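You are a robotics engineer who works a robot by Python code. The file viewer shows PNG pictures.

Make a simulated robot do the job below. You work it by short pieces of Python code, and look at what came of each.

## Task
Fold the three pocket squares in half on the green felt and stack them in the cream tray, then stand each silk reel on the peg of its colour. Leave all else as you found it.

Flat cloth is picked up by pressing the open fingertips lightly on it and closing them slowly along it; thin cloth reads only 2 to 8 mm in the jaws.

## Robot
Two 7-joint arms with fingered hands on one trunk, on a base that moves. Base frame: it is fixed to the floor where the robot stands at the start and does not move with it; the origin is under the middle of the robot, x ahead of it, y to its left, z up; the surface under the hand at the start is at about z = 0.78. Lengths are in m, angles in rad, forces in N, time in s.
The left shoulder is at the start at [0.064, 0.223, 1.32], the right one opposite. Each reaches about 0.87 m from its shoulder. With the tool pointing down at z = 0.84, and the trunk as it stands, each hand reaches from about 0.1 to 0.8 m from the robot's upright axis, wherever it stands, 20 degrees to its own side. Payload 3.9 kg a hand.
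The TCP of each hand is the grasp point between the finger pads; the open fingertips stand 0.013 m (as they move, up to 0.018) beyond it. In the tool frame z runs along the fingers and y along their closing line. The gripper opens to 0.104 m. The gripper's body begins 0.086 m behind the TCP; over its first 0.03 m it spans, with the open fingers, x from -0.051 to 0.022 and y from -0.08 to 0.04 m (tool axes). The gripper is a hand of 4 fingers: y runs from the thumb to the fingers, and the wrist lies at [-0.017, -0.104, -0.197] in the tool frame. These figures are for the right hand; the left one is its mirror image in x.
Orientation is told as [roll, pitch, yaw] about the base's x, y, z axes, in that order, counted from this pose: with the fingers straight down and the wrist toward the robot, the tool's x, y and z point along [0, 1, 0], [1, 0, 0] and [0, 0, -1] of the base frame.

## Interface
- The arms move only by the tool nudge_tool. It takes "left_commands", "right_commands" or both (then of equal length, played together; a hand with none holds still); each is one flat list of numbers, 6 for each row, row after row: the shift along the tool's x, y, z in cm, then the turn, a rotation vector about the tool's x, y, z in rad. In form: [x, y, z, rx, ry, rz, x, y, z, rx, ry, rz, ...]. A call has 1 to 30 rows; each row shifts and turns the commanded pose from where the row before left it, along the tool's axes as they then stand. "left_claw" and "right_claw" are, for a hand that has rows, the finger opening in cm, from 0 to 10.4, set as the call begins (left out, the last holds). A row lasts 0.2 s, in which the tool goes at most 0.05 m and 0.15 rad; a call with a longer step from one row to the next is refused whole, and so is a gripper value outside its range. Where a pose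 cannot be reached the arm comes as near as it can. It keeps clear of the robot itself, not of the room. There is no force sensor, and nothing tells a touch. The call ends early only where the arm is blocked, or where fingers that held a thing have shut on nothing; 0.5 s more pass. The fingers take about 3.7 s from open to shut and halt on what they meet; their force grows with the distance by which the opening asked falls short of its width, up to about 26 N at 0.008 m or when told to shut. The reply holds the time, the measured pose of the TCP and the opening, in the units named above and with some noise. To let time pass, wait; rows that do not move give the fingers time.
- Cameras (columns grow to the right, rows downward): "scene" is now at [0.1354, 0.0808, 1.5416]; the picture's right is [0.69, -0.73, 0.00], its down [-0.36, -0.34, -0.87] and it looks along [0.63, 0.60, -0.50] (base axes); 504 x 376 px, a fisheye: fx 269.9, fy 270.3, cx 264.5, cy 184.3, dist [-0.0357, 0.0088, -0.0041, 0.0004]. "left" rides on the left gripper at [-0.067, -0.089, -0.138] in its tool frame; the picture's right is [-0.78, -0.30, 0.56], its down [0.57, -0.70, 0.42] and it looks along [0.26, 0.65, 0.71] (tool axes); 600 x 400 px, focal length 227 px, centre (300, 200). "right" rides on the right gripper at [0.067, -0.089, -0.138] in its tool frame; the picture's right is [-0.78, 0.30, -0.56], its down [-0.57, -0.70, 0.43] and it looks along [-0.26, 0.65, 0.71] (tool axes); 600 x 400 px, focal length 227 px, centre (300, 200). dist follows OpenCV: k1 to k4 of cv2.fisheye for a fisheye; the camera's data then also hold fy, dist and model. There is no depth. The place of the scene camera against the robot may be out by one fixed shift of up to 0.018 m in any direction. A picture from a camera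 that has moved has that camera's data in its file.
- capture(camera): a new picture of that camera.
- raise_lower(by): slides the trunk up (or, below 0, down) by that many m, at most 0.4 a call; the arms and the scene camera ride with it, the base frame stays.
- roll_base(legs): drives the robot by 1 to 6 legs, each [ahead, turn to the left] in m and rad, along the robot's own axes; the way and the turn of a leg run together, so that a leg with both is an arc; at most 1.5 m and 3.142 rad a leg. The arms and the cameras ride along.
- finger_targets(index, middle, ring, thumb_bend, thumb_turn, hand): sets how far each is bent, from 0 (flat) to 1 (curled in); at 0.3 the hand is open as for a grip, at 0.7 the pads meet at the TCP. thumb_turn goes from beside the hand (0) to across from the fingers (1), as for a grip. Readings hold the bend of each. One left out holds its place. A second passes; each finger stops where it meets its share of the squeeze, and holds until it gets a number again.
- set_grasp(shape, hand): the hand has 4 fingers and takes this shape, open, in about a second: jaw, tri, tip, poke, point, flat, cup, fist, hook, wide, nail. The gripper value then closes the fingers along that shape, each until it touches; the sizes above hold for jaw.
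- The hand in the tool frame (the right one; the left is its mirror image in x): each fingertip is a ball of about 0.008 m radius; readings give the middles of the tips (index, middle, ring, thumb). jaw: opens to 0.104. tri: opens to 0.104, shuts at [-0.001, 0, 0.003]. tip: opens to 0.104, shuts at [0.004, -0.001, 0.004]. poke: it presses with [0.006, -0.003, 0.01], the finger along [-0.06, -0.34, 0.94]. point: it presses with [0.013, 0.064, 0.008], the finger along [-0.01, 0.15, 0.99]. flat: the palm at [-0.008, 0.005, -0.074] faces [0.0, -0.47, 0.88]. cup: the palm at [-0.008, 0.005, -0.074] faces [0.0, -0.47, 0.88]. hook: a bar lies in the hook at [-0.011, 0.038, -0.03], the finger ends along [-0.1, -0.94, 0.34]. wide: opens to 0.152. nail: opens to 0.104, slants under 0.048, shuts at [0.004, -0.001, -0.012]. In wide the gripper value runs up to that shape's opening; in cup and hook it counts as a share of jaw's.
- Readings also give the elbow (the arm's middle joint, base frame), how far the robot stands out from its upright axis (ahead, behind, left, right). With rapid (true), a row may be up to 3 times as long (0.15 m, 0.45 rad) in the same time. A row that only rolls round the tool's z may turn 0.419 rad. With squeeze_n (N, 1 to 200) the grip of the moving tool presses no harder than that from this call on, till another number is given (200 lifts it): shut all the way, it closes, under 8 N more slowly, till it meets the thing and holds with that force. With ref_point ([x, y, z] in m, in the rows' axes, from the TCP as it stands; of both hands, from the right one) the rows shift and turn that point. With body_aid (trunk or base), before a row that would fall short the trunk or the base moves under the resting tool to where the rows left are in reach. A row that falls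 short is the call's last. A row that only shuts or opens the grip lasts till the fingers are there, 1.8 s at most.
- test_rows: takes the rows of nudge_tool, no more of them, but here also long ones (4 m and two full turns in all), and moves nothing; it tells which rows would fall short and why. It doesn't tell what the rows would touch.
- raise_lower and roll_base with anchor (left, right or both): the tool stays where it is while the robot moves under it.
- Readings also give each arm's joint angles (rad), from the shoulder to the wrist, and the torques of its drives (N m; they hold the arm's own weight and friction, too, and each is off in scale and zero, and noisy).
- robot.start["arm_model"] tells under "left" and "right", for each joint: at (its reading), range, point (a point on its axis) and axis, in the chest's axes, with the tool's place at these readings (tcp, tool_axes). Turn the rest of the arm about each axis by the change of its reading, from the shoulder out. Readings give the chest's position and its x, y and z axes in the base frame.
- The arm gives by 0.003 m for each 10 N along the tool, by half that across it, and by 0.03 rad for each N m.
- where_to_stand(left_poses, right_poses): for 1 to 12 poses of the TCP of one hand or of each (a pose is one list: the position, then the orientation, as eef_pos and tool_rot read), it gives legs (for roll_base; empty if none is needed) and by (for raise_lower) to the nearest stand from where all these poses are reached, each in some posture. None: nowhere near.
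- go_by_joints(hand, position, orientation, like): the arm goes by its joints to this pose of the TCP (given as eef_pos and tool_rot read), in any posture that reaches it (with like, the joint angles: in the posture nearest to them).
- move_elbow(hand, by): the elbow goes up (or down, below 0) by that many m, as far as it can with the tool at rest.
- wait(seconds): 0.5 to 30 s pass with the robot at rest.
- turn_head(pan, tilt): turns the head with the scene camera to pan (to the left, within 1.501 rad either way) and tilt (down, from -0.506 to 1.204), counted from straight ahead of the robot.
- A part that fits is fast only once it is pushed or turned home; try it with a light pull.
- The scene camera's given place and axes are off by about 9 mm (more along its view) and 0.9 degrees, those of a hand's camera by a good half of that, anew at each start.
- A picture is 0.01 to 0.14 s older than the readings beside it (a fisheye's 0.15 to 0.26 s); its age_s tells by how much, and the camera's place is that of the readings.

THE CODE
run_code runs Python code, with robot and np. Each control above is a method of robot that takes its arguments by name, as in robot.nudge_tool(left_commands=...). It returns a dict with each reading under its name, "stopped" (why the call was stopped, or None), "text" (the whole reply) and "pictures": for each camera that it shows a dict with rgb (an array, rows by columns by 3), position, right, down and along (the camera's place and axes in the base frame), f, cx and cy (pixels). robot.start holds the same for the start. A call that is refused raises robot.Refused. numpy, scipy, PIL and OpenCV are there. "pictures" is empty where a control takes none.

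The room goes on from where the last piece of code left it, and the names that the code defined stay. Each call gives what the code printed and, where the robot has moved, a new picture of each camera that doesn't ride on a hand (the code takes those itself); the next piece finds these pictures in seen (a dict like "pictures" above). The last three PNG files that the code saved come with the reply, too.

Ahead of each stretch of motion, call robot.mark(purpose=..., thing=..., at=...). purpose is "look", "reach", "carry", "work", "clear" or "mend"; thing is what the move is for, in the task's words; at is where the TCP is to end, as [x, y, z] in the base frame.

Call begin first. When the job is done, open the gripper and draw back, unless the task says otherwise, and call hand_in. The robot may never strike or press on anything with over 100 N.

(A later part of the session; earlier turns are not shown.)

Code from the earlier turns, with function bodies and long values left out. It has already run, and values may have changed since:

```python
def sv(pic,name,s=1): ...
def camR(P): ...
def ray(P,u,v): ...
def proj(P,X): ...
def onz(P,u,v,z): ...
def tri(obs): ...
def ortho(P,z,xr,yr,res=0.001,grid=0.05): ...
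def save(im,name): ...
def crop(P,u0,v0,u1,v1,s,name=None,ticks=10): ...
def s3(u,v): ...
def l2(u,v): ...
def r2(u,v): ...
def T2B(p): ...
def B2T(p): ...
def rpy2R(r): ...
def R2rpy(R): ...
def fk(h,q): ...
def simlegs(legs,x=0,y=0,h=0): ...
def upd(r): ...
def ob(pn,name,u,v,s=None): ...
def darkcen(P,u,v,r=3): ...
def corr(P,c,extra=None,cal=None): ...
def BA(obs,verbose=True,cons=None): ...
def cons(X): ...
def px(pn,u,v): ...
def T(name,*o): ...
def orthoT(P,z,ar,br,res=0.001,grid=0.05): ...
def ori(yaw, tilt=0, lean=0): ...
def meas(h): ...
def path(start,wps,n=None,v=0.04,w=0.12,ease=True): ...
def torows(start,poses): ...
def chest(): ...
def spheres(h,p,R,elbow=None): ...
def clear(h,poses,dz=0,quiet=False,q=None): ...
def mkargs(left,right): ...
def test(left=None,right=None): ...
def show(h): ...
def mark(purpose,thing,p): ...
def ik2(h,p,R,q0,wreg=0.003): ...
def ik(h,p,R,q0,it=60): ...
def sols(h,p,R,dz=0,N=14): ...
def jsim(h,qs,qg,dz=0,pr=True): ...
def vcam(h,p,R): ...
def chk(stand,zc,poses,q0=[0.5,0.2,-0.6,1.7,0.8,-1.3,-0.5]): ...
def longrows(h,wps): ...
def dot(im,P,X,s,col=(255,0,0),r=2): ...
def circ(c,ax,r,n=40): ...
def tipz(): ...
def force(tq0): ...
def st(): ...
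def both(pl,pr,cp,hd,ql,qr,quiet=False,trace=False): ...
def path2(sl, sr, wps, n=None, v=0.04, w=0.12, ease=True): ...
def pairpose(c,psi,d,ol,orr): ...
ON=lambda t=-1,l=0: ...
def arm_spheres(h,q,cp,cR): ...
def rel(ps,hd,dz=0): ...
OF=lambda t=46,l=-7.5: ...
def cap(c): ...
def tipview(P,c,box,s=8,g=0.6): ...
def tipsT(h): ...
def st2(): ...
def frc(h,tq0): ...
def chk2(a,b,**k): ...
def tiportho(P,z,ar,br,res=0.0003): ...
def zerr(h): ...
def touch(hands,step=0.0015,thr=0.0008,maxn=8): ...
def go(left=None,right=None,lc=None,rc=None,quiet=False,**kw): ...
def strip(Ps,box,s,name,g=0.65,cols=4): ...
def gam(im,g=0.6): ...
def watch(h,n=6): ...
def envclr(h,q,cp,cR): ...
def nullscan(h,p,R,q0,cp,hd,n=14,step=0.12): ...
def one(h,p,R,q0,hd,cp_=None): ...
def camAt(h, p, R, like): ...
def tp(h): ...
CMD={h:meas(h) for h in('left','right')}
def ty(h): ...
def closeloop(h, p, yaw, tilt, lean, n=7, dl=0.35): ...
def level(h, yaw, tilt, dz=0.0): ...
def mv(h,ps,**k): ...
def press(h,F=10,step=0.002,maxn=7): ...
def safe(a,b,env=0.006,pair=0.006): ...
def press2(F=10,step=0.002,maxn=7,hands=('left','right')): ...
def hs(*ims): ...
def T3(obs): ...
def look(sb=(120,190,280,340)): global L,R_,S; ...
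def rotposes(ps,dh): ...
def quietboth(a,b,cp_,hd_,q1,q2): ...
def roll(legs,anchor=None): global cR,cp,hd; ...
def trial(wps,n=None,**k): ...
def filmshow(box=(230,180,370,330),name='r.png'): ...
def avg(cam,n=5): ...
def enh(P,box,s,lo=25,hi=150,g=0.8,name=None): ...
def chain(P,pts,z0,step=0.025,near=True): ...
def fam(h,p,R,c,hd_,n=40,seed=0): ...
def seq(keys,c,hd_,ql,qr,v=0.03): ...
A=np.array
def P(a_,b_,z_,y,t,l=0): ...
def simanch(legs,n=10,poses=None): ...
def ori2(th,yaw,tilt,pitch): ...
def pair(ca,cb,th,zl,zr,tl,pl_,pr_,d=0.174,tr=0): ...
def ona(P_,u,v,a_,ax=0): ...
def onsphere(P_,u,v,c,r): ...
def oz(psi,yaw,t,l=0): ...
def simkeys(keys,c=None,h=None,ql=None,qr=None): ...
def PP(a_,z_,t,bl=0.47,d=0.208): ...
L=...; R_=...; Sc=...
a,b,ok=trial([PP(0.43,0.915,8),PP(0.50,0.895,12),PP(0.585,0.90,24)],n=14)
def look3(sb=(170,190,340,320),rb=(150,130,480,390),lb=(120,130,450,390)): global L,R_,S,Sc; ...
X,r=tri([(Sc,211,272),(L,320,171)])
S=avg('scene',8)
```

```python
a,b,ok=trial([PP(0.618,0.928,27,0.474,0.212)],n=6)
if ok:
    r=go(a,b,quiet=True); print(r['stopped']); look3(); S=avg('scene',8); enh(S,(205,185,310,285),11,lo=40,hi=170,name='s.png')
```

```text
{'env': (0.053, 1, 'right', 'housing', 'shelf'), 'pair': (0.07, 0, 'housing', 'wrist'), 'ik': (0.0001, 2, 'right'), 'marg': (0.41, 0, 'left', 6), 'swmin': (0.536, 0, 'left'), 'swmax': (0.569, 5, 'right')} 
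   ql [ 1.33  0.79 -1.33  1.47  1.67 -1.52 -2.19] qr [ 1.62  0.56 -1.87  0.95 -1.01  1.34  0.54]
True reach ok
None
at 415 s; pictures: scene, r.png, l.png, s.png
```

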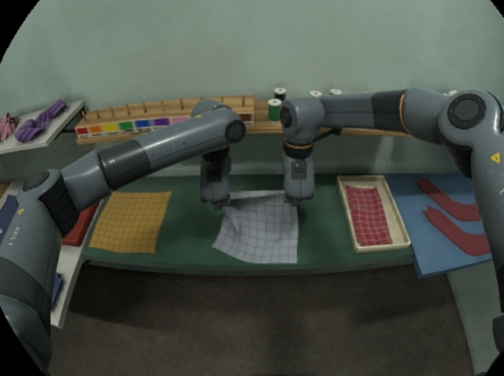

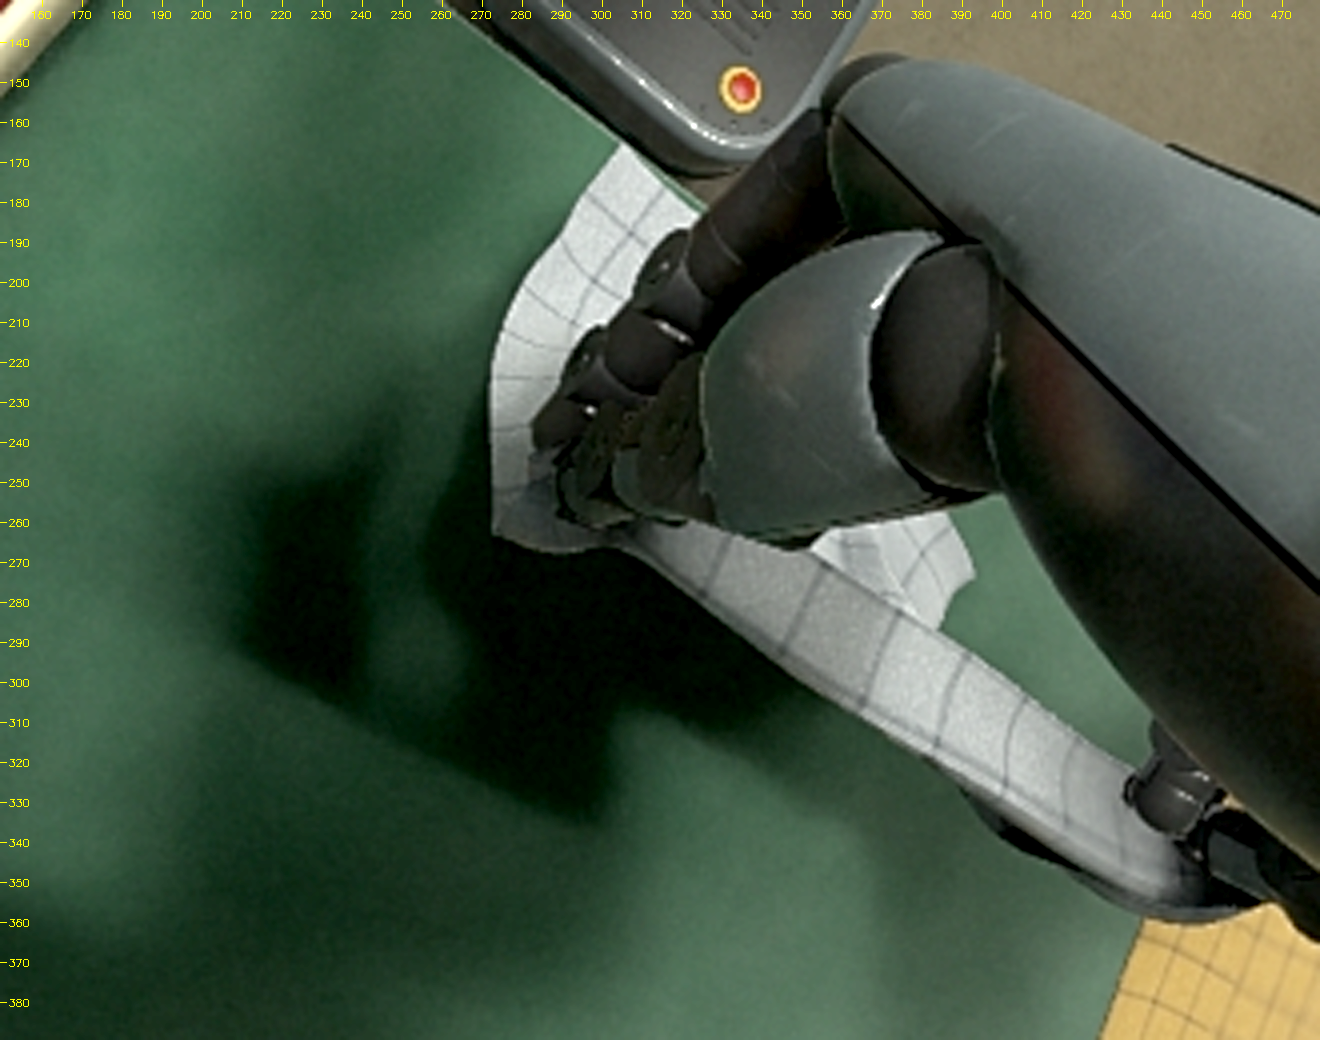

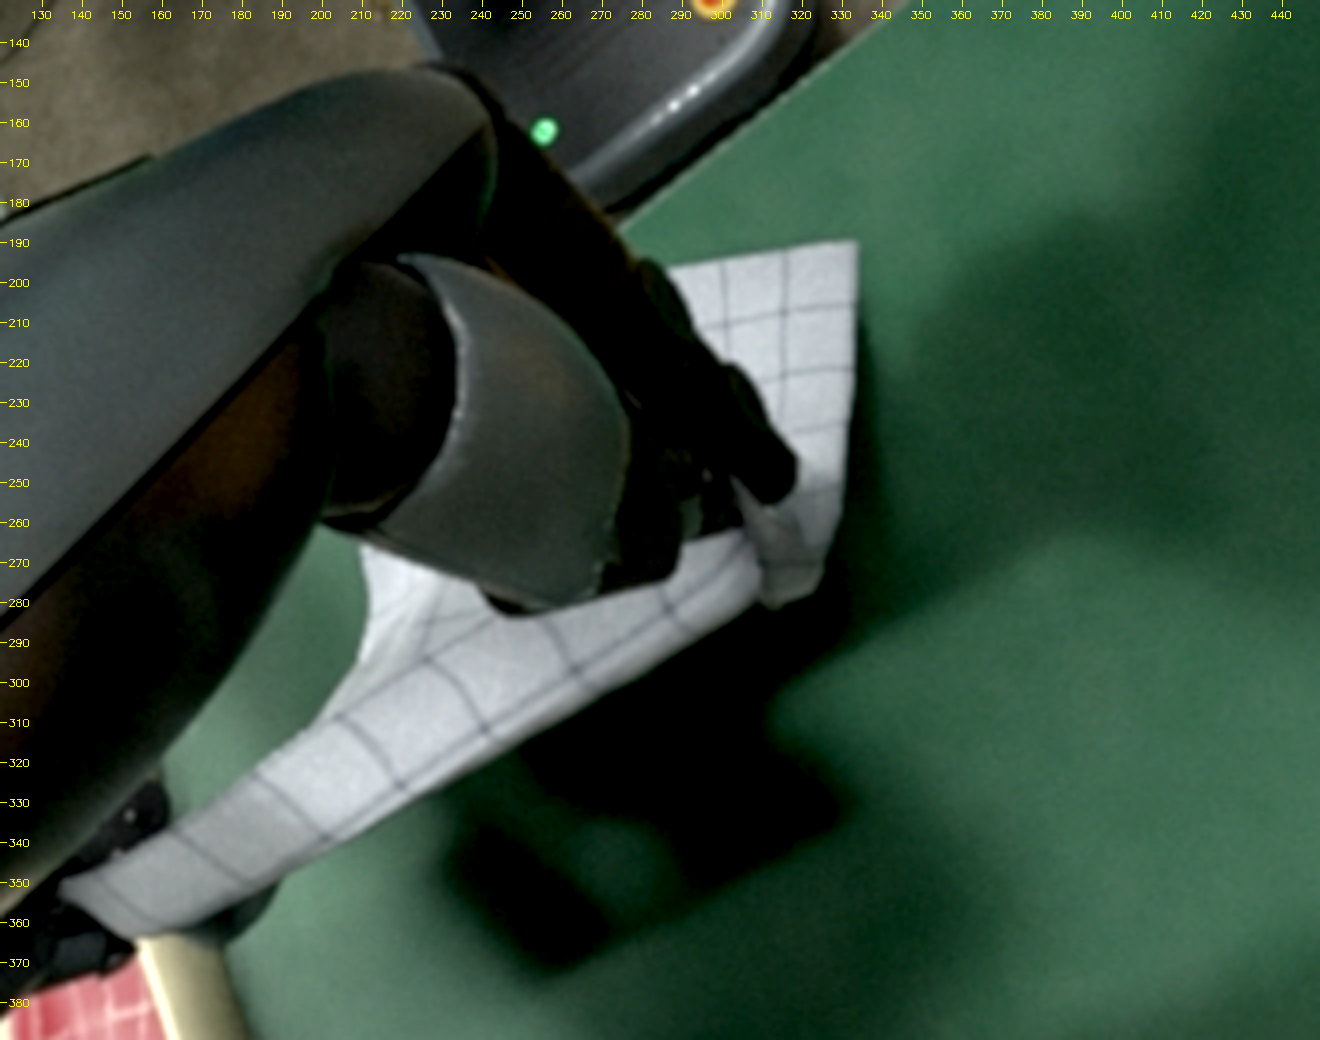

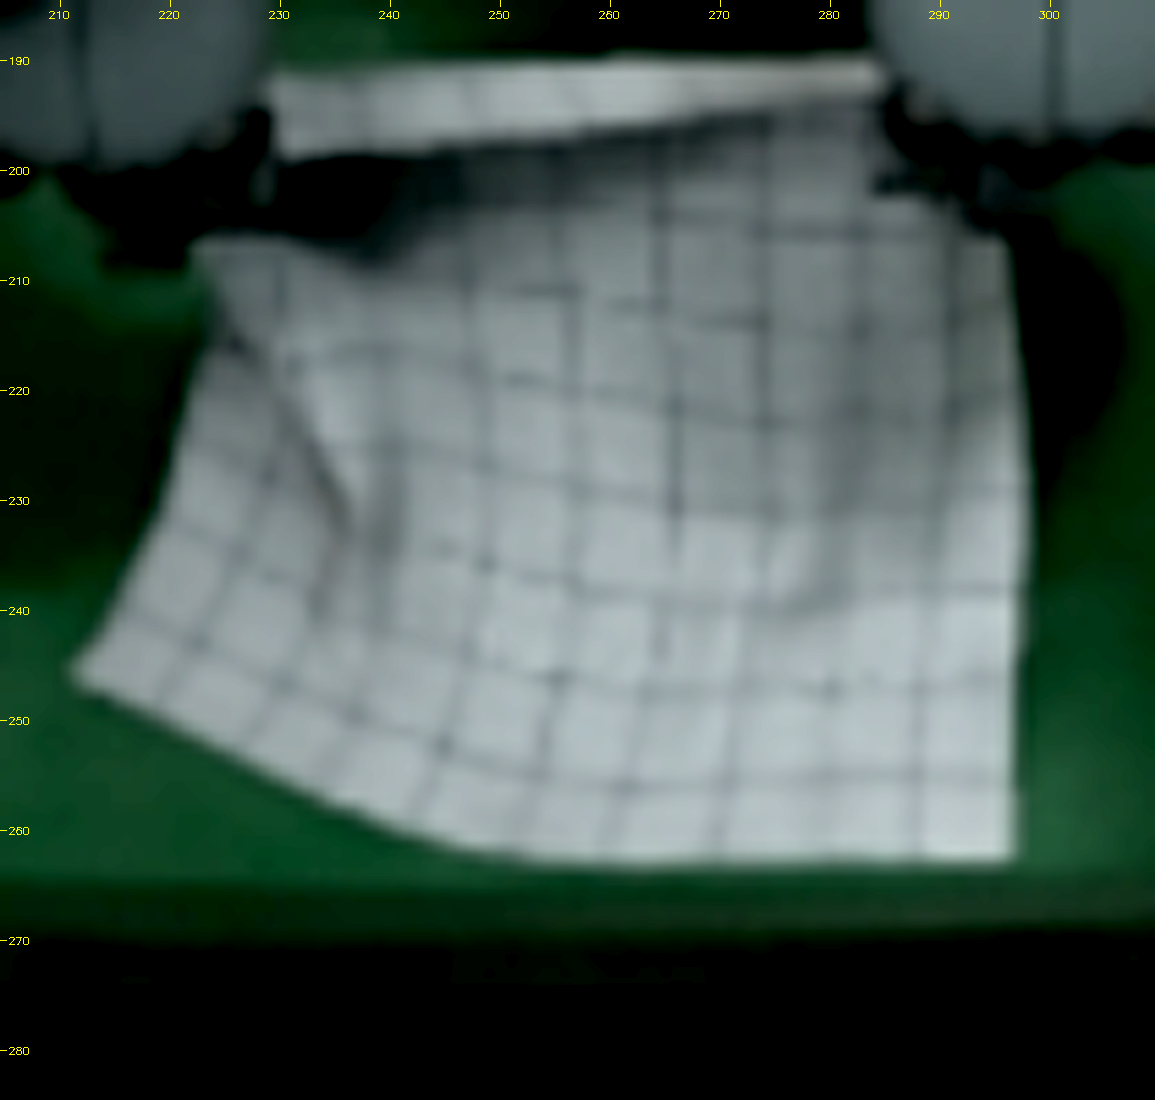

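```python
def PL(a_,z_,t,ll=55,lr=18,bl=0.474,d=0.208,da=0,dz=0): return (P(a_,bl,z_,-179.5,t,ll),P(a_+da,bl-d,z_+dz,179.5,t,lr))
for ll,lr in ((55,18),(70,25)):
    print('---',ll,lr)
    keys=[(CMD['left'],CMD['right']),PL(0.56,1.02,20,ll*0.4,lr*0.4),PL(0.46,1.04,10,ll*0.8,lr*0.8),PL(0.43,0.96,8,ll,lr),PL(0.49,0.90,10,ll,lr),PL(0.595,0.90,20,ll,lr),PL(0.59,0.86,40,ll,lr),PL(0.49,0.815,60,ll,lr)]
    simkeys(keys)
```

```text
--- 55 18
[0.56  0.474 1.02 ] [0.56  0.266 1.02 ] (0.055, 0, 'left', 'cam', 'shelf') 0.071 0.0001 (0.41, 0, 'left', 6) 0.506 0.57 
     [ 1.3   1.07 -1.12  1.68  2.05 -1.57 -2.41] [ 1.81  0.64 -1.88  1.13 -0.94  1.56  0.72]
[0.46  0.474 1.04 ] [0.46  0.266 1.04 ] (0.09, 0, 'left', 'cam', 'rack') 0.118 0.0 (0.36, 7, 'right', 6) 0.453 0.543 
     [ 0.85  1.21 -0.64  1.9   2.31 -1.64 -2.52] [ 1.9   0.71 -1.93  1.42 -0.82  1.65  0.93]
[0.43  0.474 0.96 ] [0.43  0.266 0.96 ] (0.137, 5, 'right', 'housing', 'shelf') 0.124 0.0 (0.29, 5, 'left', 6) 0.452 0.494 
     [ 0.44  1.   -0.39  1.9   2.14 -1.71 -2.68] [ 1.76  0.63 -1.93  1.44 -0.91  1.56  1.02]
[0.49  0.474 0.9  ] [0.49  0.266 0.9  ] (0.073, 5, 'right', 'housing', 'shelf') 0.127 0.0001 (0.14, 5, 'left', 7) 0.458 0.546 
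     [ 0.56  0.83 -0.51  1.58  1.99 -1.75 -2.86] [ 1.62  0.47 -1.93  1.11 -1.    1.58  0.88]
[0.595 0.474 0.9  ] [0.595 0.266 0.9  ] (0.019, 6, 'left', 'wrist', 'shelf') 0.124 0.0293 (0.03, 3, 'left', 7) 0.526 0.606 
     [ 0.73  0.51 -0.29  1.19  1.57 -1.91 -2.97] [ 1.57  0.28 -1.91  0.62 -1.09  1.6   0.69]
[0.59  0.474 0.86 ] [0.59  0.266 0.86 ] (0.019, 0, 'left', 'wrist', 'shelf') 0.118 0.0759 (0.03, 0, 'left', 7) 0.538 0.606 
     [ 0.54  0.72 -0.48  1.53  1.57 -1.49 -2.97] [ 1.56  0.45 -1.86  1.07 -1.43  1.24  1.09]
[0.49  0.474 0.815] [0.49  0.266 0.815] (0.031, 5, 'left', 'index', 'table') 0.114 0.0785 (0.03, 0, 'left', 7) 0.42 0.547 
     [ 1.23  1.28 -1.96  2.1   1.57 -0.16 -2.97] [ 1.53  0.5  -1.92  1.63 -2.03  1.15  1.88]
--- 70 25
[0.56  0.474 1.02 ] [0.56  0.266 1.02 ] (0.055, 0, 'left', 'cam', 'shelf') 0.071 0.0001 (0.41, 0, 'left', 6) 0.508 0.57 
     [ 1.22  1.08 -1.03  1.67  2.07 -1.58 -2.5 ] [ 1.81  0.61 -1.89  1.11 -0.95  1.59  0.75]
[0.46  0.474 1.04 ] [0.46  0.266 1.04 ] (0.082, 0, 'left', 'cam', 'rack') 0.118 0.0 (0.27, 8, 'left', 6) 0.466 0.547 
     [ 0.63  1.07 -0.39  1.85  2.3  -1.74 -2.62] [ 1.93  0.64 -1.96  1.37 -0.82  1.69  0.98]
[0.43  0.474 0.96 ] [0.43  0.266 0.96 ] (0.131, 4, 'right', 'housing', 'rack') 0.125 0.0 (0.15, 5, 'left', 6) 0.466 0.503 
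     [ 0.32  0.8  -0.21  1.78  2.16 -1.86 -2.83] [ 1.77  0.54 -1.97  1.38 -0.91  1.63  1.09]
[0.49  0.474 0.9  ] [0.49  0.266 0.9  ] (0.068, 5, 'right', 'housing', 'shelf') 0.125 0.0116 (0.03, 4, 'left', 7) 0.483 0.559 
     [ 0.45  0.57 -0.2   1.44  1.89 -1.98 -2.97] [ 1.63  0.38 -1.97  1.02 -1.    1.65  0.94]
[0.595 0.474 0.9  ] [0.595 0.266 0.9  ] (0.019, 6, 'right', 'housing', 'shelf') 0.115 0.0905 (0.03, 0, 'left', 7) 0.552 0.619 
     [ 0.72  0.45 -0.16  1.06  1.63 -1.98 -2.97] [ 1.55  0.16 -1.94  0.45 -1.13  1.69  0.72]
[0.59  0.474 0.86 ] [0.59  0.266 0.86 ] (0.019, 0, 'right', 'housing', 'shelf') 0.11 0.1559 (0.03, 0, 'left', 7) 0.564 0.619 
     [ 0.52  0.55 -0.26  1.38  1.57 -1.71 -2.97] [ 1.54  0.36 -1.86  0.96 -1.46  1.34  1.15]
[0.49  0.474 0.815] [0.49  0.266 0.815] (0.028, 5, 'right', 'ring', 'table') 0.099 0.186 (0.03, 0, 'left', 7) 0.452 0.564 
     [ 0.19  0.98 -0.58  1.96  1.57 -1.04 -2.97] [ 1.52  0.42 -1.91  1.53 -1.97  1.24  1.92]
at 415 s; pictures: none, as the robot has not moved
```

```python
def PL(a_,z_,t,ll=40,lr=10,yl=-160,bl=0.474,d=0.208,da=0,dz=0): return (P(a_,bl,z_,yl,t,ll),P(a_+da,bl-d,z_+dz,179.5,t,lr))
for ll,lr,yl in ((45,10,-155),(35,10,-165)):
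    print('---',ll,lr,yl)
    keys=[(CMD['left'],CMD['right']),PL(0.56,1.01,20,ll*0.4,lr*0.4,-170),PL(0.45,1.03,10,ll*0.8,lr*0.8,yl),PL(0.41,0.96,8,ll,lr,yl),PL(0.49,0.90,10,ll,lr,yl),PL(0.585,0.90,22,ll,lr,yl),PL(0.585,0.86,40,ll,lr,yl),PL(0.49,0.815,60,ll,lr,yl)]
    simkeys(keys)
```

```text
--- 45 10 -155
[0.56  0.474 1.01 ] [0.56  0.266 1.01 ] (0.055, 0, 'left', 'cam', 'shelf') 0.071 0.0001 (0.41, 0, 'left', 6) 0.507 0.57 
     [ 1.27  1.07 -1.1   1.67  2.05 -1.54 -2.25] [ 1.78  0.67 -1.87  1.16 -0.93  1.52  0.69]
[0.45  0.474 1.03 ] [0.45  0.266 1.03 ] (0.099, 0, 'left', 'cam', 'rack') 0.117 0.0 (0.43, 6, 'right', 6) 0.445 0.539 
     [ 0.79  1.26 -0.64  1.93  2.39 -1.5  -2.15] [ 1.86  0.79 -1.88  1.51 -0.83  1.57  0.89]
[0.41  0.474 0.96 ] [0.41  0.266 0.96 ] (0.158, 5, 'right', 'housing', 'shelf') 0.121 0.0 (0.43, 0, 'right', 6) 0.44 0.476 
     [ 0.41  1.12 -0.44  1.96  2.29 -1.53 -2.29] [ 1.73  0.76 -1.89  1.59 -0.92  1.47  0.98]
[0.49  0.474 0.9  ] [0.49  0.266 0.9  ] (0.077, 6, 'right', 'housing', 'shelf') 0.126 0.0 (0.36, 5, 'left', 6) 0.441 0.532 
     [ 0.57  0.87 -0.54  1.56  2.1  -1.65 -2.44] [ 1.59  0.57 -1.88  1.19 -0.99  1.51  0.81]
[0.585 0.474 0.9  ] [0.585 0.266 0.9  ] (0.03, 6, 'left', 'wrist', 'shelf') 0.126 0.0 (0.33, 6, 'left', 7) 0.528 0.583 
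     [ 0.77  0.72 -0.57  1.23  1.95 -1.66 -2.67] [ 1.57  0.45 -1.85  0.89 -1.1   1.46  0.7 ]
[0.585 0.474 0.86 ] [0.585 0.266 0.86 ] (0.03, 0, 'left', 'wrist', 'shelf') 0.126 0.0 (0.15, 6, 'left', 7) 0.526 0.582 
     [ 0.54  0.7  -0.44  1.46  1.69 -1.49 -2.86] [ 1.55  0.56 -1.85  1.2  -1.41  1.14  1.01]
[0.49  0.474 0.815] [0.49  0.266 0.815] (0.036, 4, 'left', 'index', 'table') 0.124 0.0127 (0.03, 4, 'left', 7) 0.424 0.551 
     [ 0.14  0.97 -0.56  1.97  1.57 -0.96 -2.97] [ 1.53  0.58 -1.93  1.72 -2.1   1.05  1.83]
--- 35 10 -165
[0.56  0.474 1.01 ] [0.56  0.266 1.01 ] (0.055, 0, 'left', 'cam', 'shelf') 0.071 0.0001 (0.41, 0, 'left', 6) 0.507 0.57 
     [ 1.32  1.05 -1.15  1.68  2.03 -1.54 -2.19] [ 1.78  0.67 -1.87  1.16 -0.93  1.52  0.69]
[0.45  0.474 1.03 ] [0.45  0.266 1.03 ] (0.104, 0, 'left', 'cam', 'rack') 0.114 0.0 (0.43, 5, 'right', 6) 0.437 0.539 
     [ 1.06  1.3  -0.9   1.97  2.34 -1.5  -2.18] [ 1.85  0.79 -1.88  1.51 -0.83  1.57  0.89]
[0.41  0.474 0.96 ] [0.41  0.266 0.96 ] (0.158, 5, 'right', 'housing', 'shelf') 0.117 0.0 (0.43, 0, 'right', 6) 0.422 0.476 
     [ 0.71  1.27 -0.75  2.05  2.26 -1.44 -2.3 ] [ 1.73  0.76 -1.89  1.59 -0.92  1.47  0.98]
[0.49  0.474 0.9  ] [0.49  0.266 0.9  ] (0.077, 6, 'right', 'housing', 'shelf') 0.119 0.0 (0.44, 5, 'left', 6) 0.422 0.532 
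     [ 0.73  0.98 -0.76  1.67  2.05 -1.57 -2.42] [ 1.59  0.57 -1.88  1.19 -0.99  1.51  0.81]
[0.585 0.474 0.9  ] [0.585 0.266 0.9  ] (0.041, 6, 'right', 'housing', 'shelf') 0.119 0.0 (0.39, 6, 'left', 7) 0.508 0.576 
     [ 0.85  0.83 -0.76  1.4   1.88 -1.56 -2.61] [ 1.57  0.45 -1.85  0.89 -1.1   1.46  0.7 ]
[0.585 0.474 0.86 ] [0.585 0.266 0.86 ] (0.041, 0, 'right', 'housing', 'shelf') 0.119 0.0 (0.3, 6, 'left', 7) 0.516 0.576 
     [ 0.63  0.88 -0.7   1.65  1.61 -1.28 -2.71] [ 1.55  0.56 -1.85  1.2  -1.41  1.14  1.01]
[0.49  0.474 0.815] [0.49  0.266 0.815] (0.036, 5, 'left', 'index', 'table') 0.119 0.0001 (0.3, 0, 'left', 7) 0.41 0.526 
     [ 0.23  1.12 -0.81  2.12  1.17 -0.75 -2.63] [ 1.53  0.58 -1.93  1.72 -2.1   1.05  1.83]
at 415 s; pictures: none, as the robot has not moved
```

```python
ll,lr,yl=36,12,-163
a,b,ok=trial([PL(0.565,1.01,20,ll*0.4,lr*0.4,-172),PL(0.45,1.035,10,ll*0.8,lr*0.8,yl),PL(0.41,0.985,8,ll,lr,yl)],n=18)
if ok:
    mark('mend','fold the grey pocket square',A([0.41,0.266,0.985]))
    r=go(a,b,quiet=True); print(r['stopped']); look3(sb=(170,200,340,330),rb=(170,200,500,400),lb=(100,180,450,400))
```

```text
{'env': (0.058, 0, 'left', 'cam', 'rack'), 'pair': (0.074, 0, 'housing', 'wrist'), 'ik': (0.0001, 1, 'right'), 'marg': (0.41, 0, 'left', 6), 'swmin': (0.418, 17, 'left'), 'swmax': (0.569, 0, 'right')} 
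   ql [ 0.7   1.29 -0.68  2.05  2.32 -1.46 -2.27] qr [ 1.79  0.76 -1.9   1.6  -0.88  1.51  1.01]
True reach ok
None
at 419 s; pictures: scene, s.png, r.png, l.png
```

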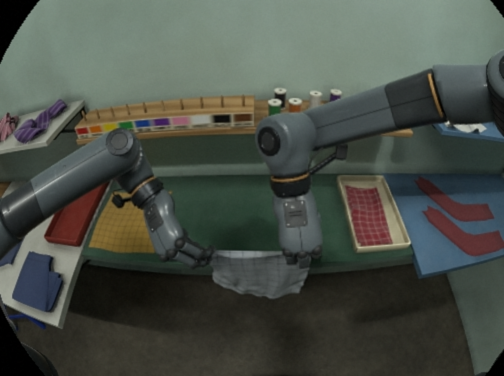

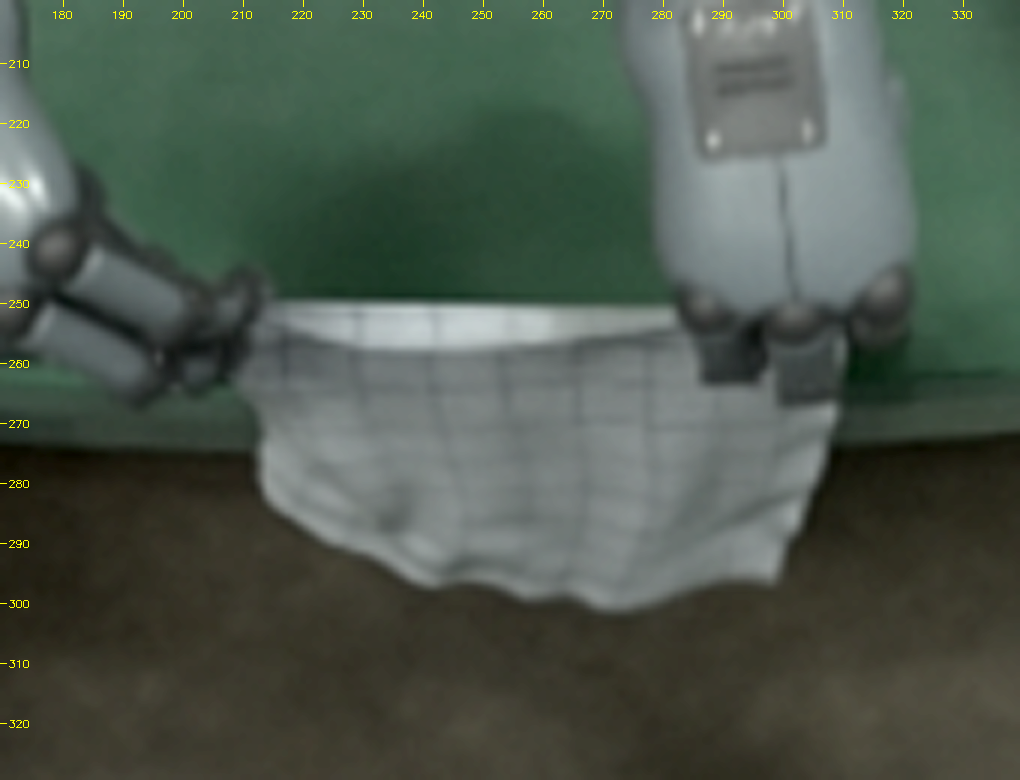

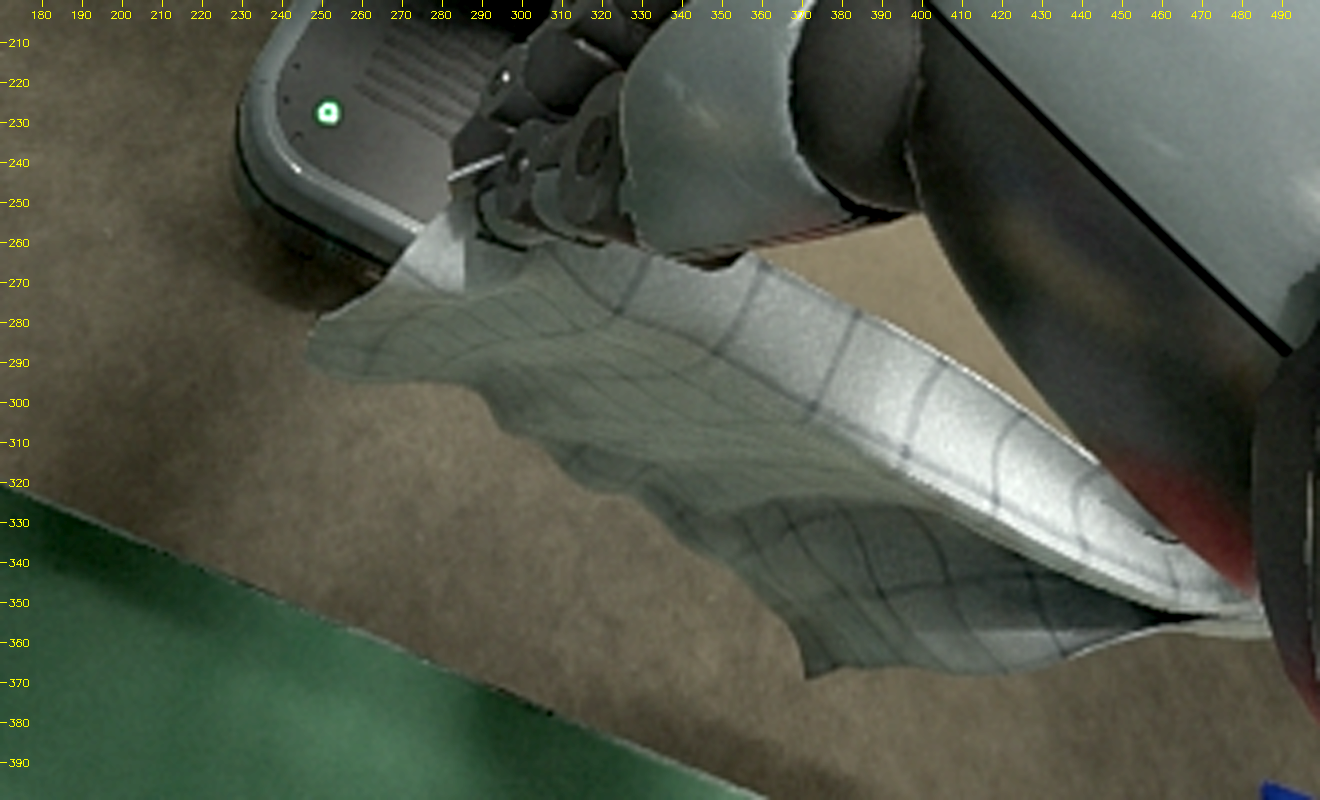

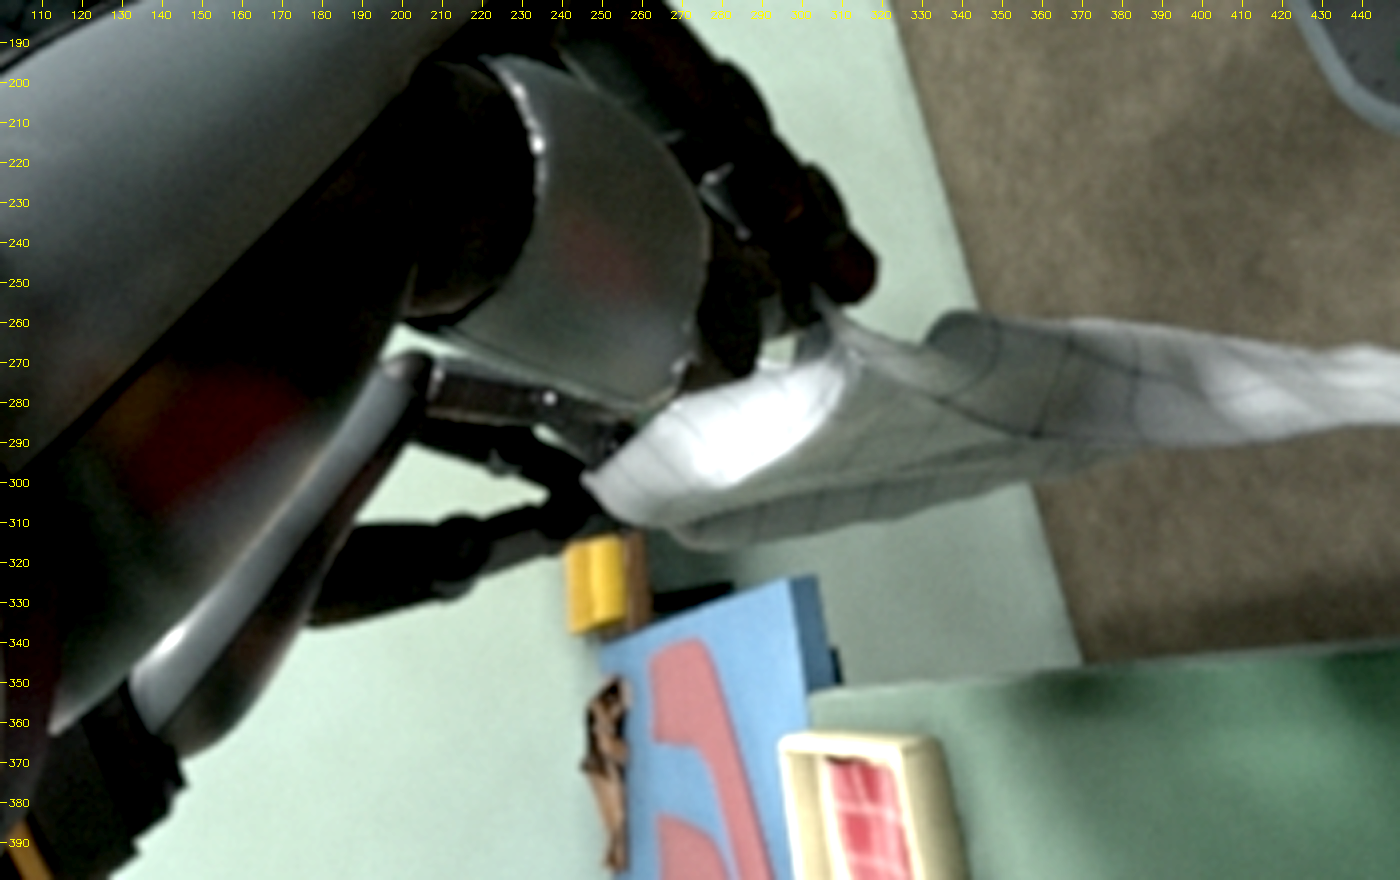

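```python
a,b,ok=trial([PL(0.425,0.93,8,ll,lr,yl),PL(0.495,0.898,11,ll,lr,yl,da=0.005),PL(0.583,0.898,23,ll,lr,yl,da=0.014,dz=0.003)],n=15)
if ok:
    mark('work','fold the grey pocket square',A([0.597,0.266,0.901]))
    r=go(a,b,quiet=True); print(r['stopped']); look3(); S=avg('scene',8); enh(S,(195,195,310,285),10,lo=40,hi=170,name='s.png')
```

```text
{'env': (0.036, 14, 'right', 'housing', 'shelf'), 'pair': (0.116, 8, 'ring', 'kn'), 'ik': (0.0001, 2, 'right'), 'marg': (0.4, 14, 'left', 7), 'swmin': (0.42, 0, 'left'), 'swmax': (0.586, 14, 'right')} 
   ql [ 0.82  0.82 -0.72  1.41  1.88 -1.55 -2.61] qr [ 1.57  0.41 -1.86  0.8  -1.11  1.49  0.69]
True reach ok
None
at 425 s; pictures: scene, r.png, l.png, s.png
```

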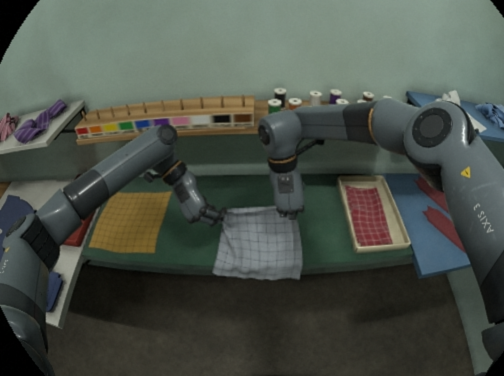

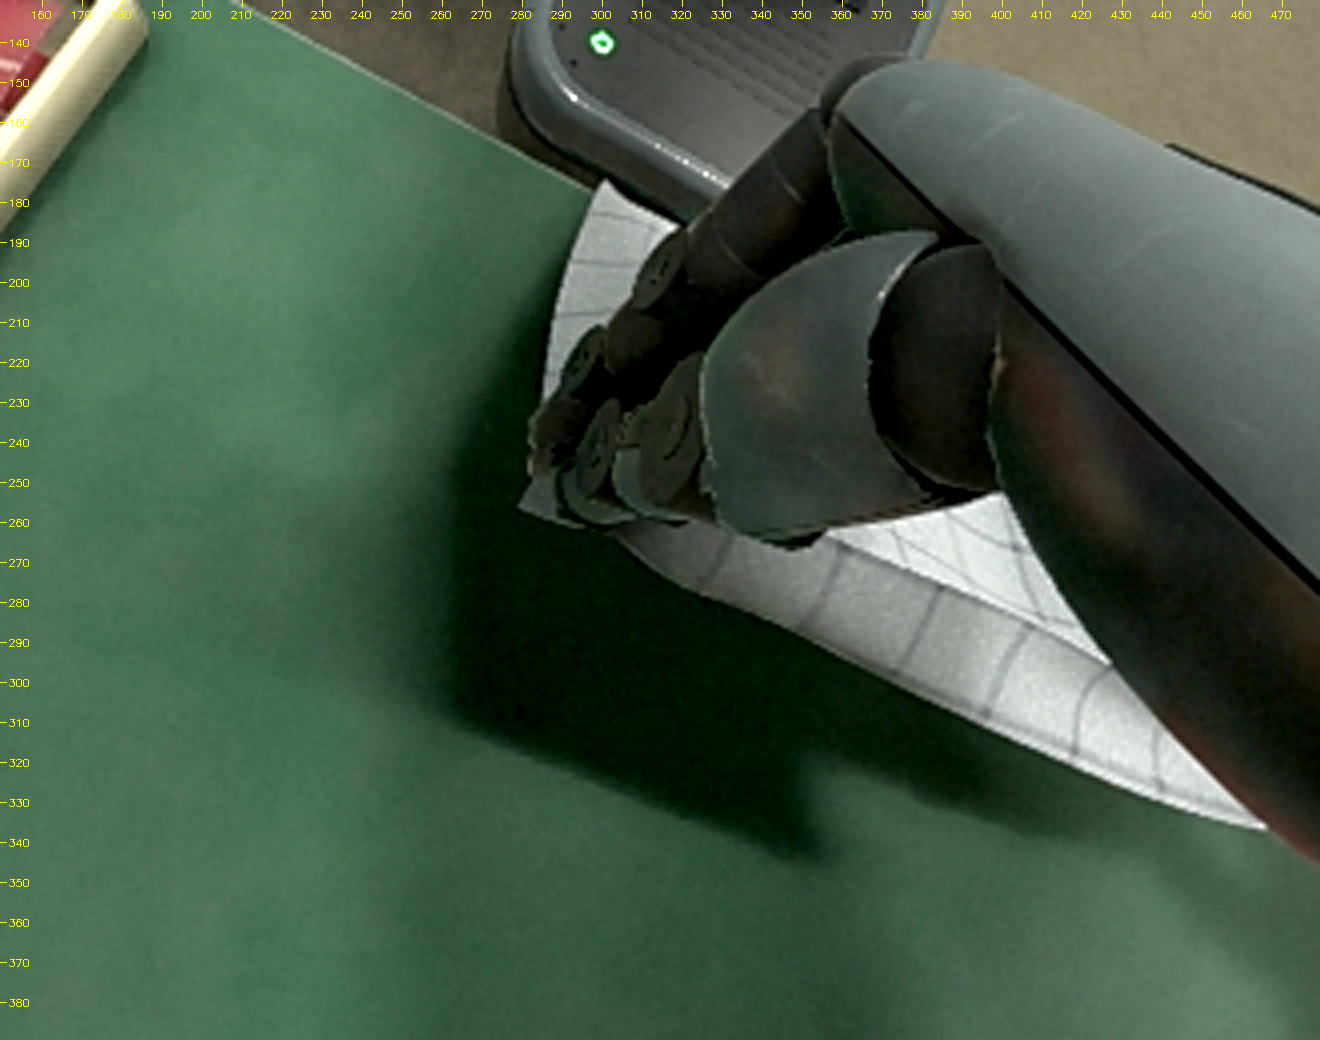

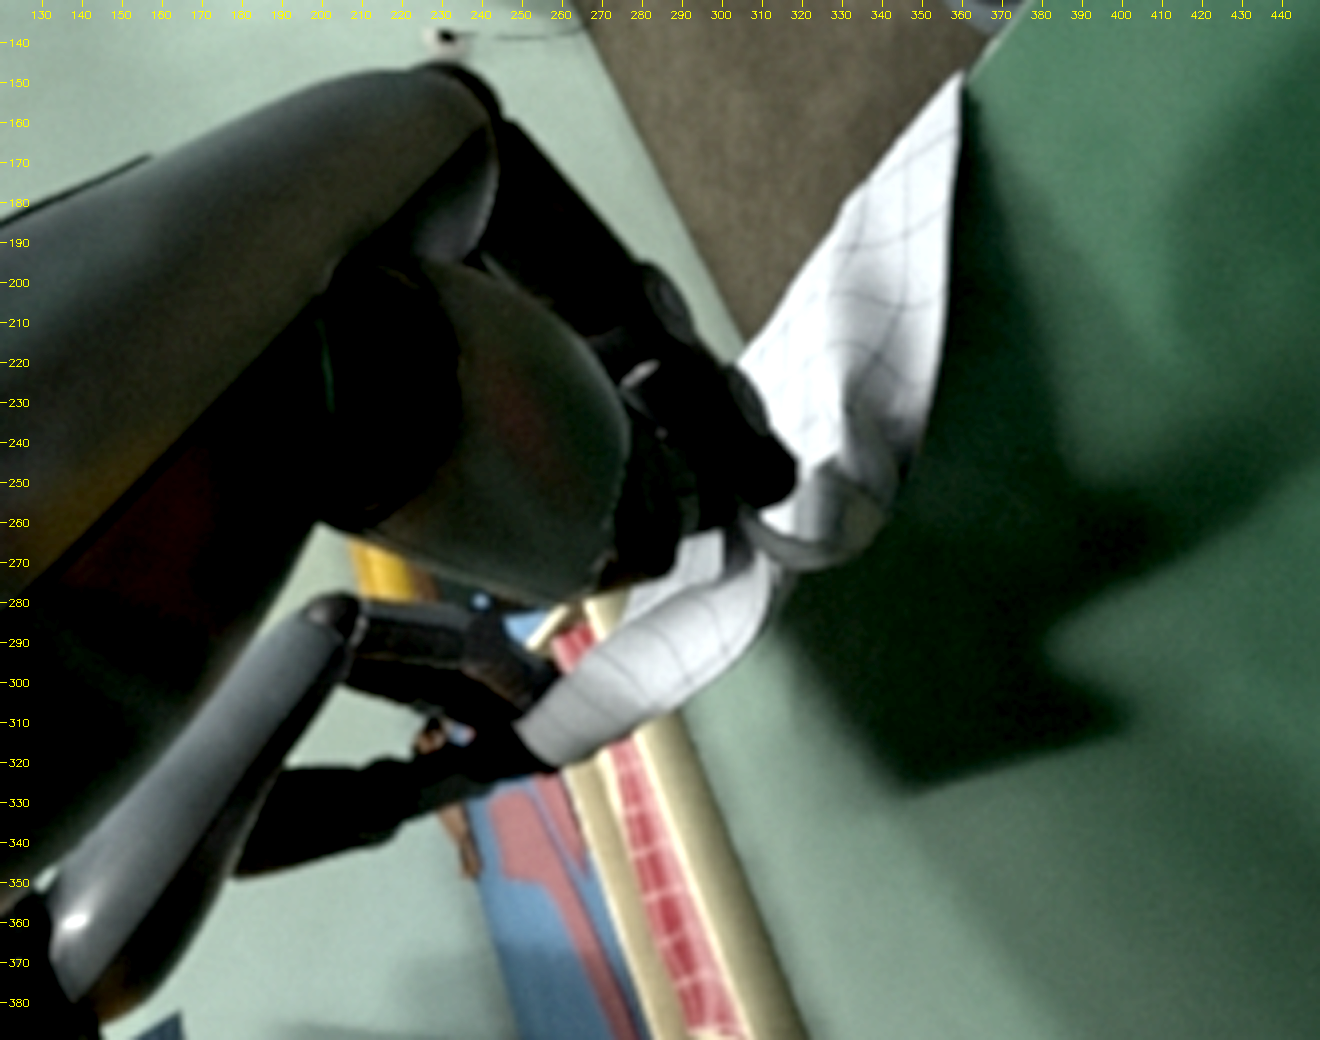

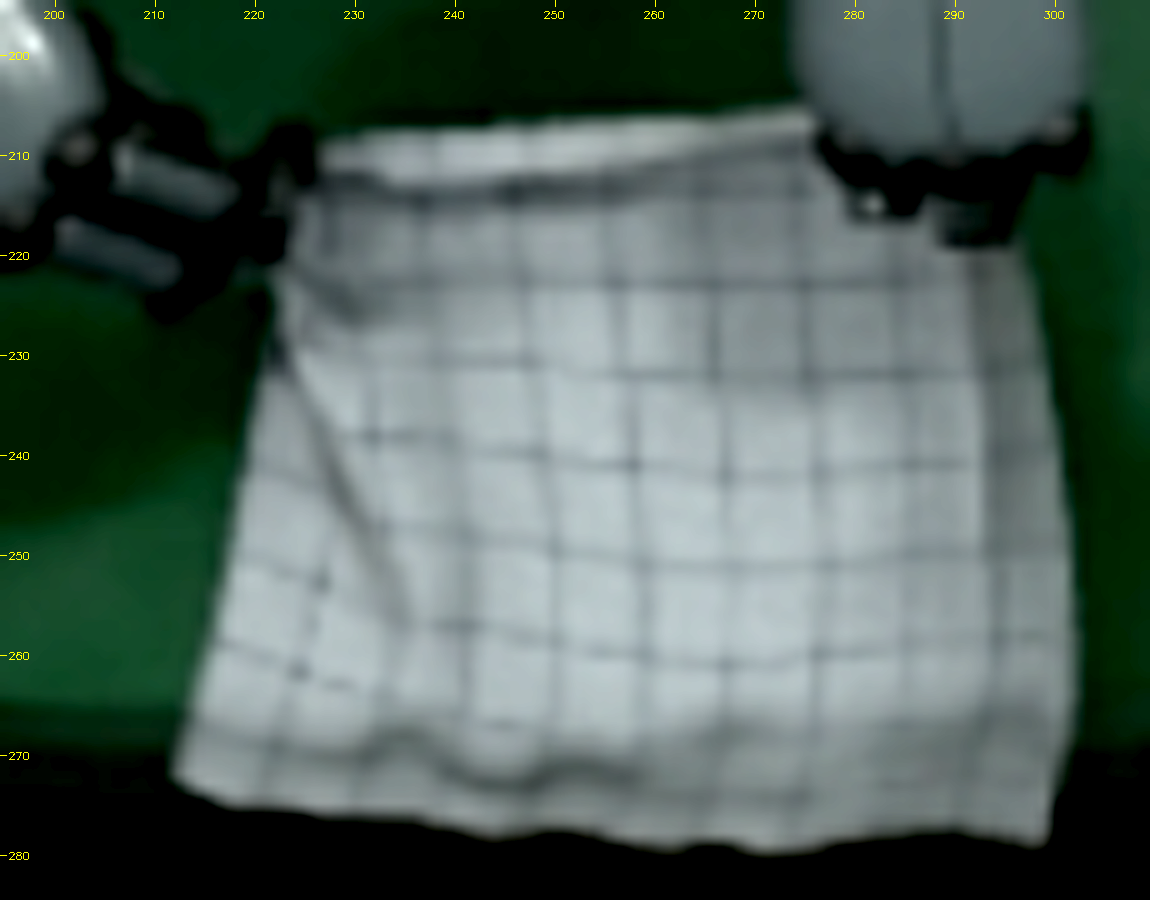

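```python
a,b,ok=trial([(CMD['left'],P(0.614,0.267,0.901,179.5,28,12))],n=4)
if ok:
    r=go(None,b,quiet=True); print(r['stopped']); S=avg('scene',8); Sc=corr(S,'S'); enh(S,(195,195,310,285),10,lo=40,hi=170,name='s.png')
```

```text
{'env': (0.038, 0, 'right', 'housing', 'shelf'), 'pair': (0.115, 3, 'ring', 'kn'), 'ik': (0.0001, 1, 'right'), 'marg': (0.37, 0, 'left', 7), 'swmin': (0.556, 0, 'left'), 'swmax': (0.586, 1, 'right')} 
   ql [ 0.87  0.87 -0.81  1.41  1.95 -1.5  -2.62] qr [ 1.61  0.4  -1.93  0.82 -1.09  1.39  0.71]
True reach ok
None
at 426 s; pictures: scene, s.png
```

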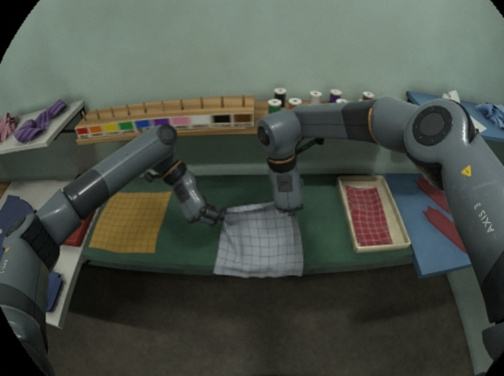

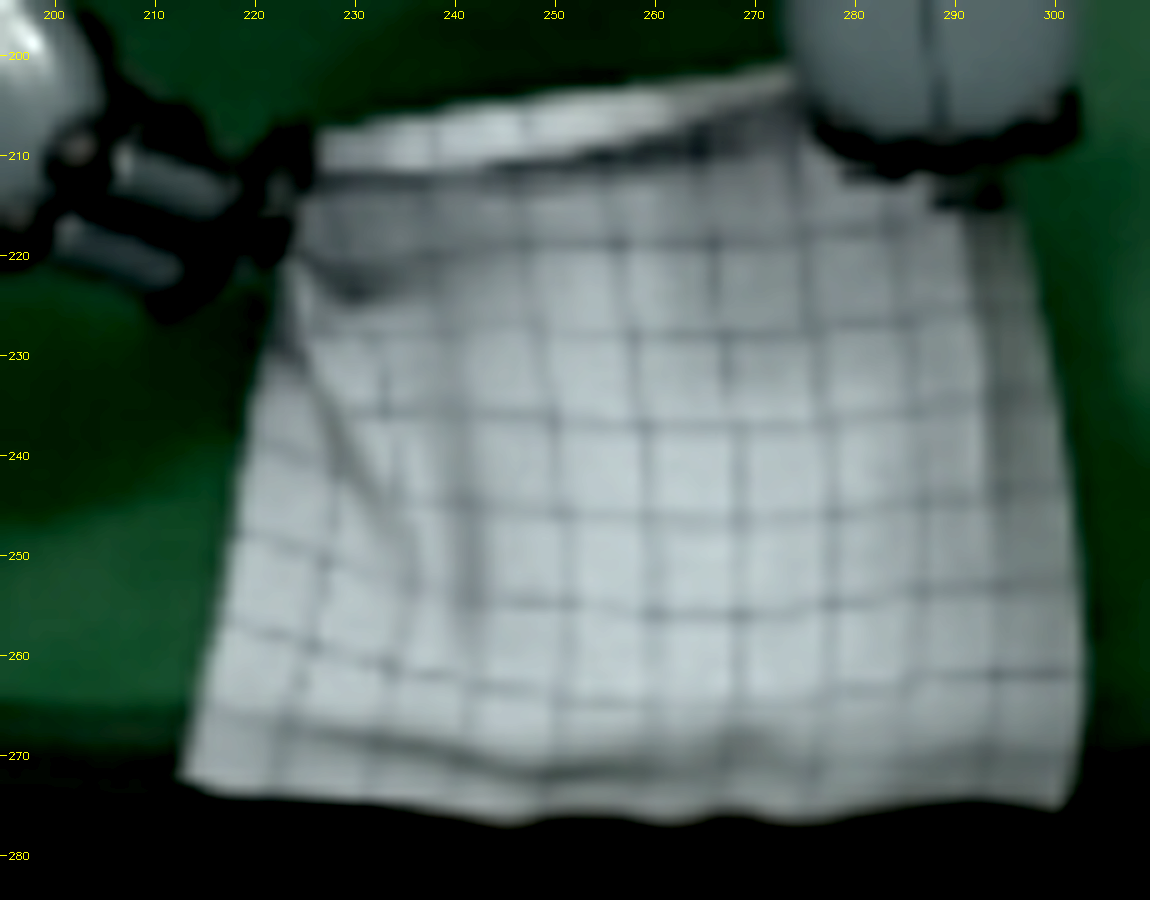

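```python
a,b,ok=trial([(P(0.583,0.476,0.888,yl,25,ll),P(0.626,0.272,0.901,179.5,32,12))],n=4)
print(np.linalg.norm(a[-1][0]-b[-1][0]))
if ok:
    r=go(a,b,quiet=True); print(r['stopped']); S=avg('scene',8); Sc=corr(S,'S'); enh(S,(195,195,310,285),10,lo=40,hi=170,name='s.png')
    L=avg('left',2); R_=avg('right',2); enh(R_,(230,130,400,300),5,lo=10,hi=200,name='r.png'); enh(L,(270,100,420,300),5,lo=20,hi=200,name='l.png')
```

```text
{'env': (0.041, 0, 'right', 'housing', 'shelf'), 'pair': (0.113, 3, 'ring', 'kn'), 'ik': (0.0001, 2, 'right'), 'marg': (0.36, 1, 'left', 7), 'swmin': (0.553, 3, 'left'), 'swmax': (0.585, 0, 'right')} 
   ql [ 0.83  0.86 -0.79  1.43  1.91 -1.47 -2.64] qr [ 1.62  0.39 -1.93  0.83 -1.12  1.33  0.74]
True reach ok
0.20888752954640444
None
at 428 s; pictures: scene, s.png, r.png, l.png
```

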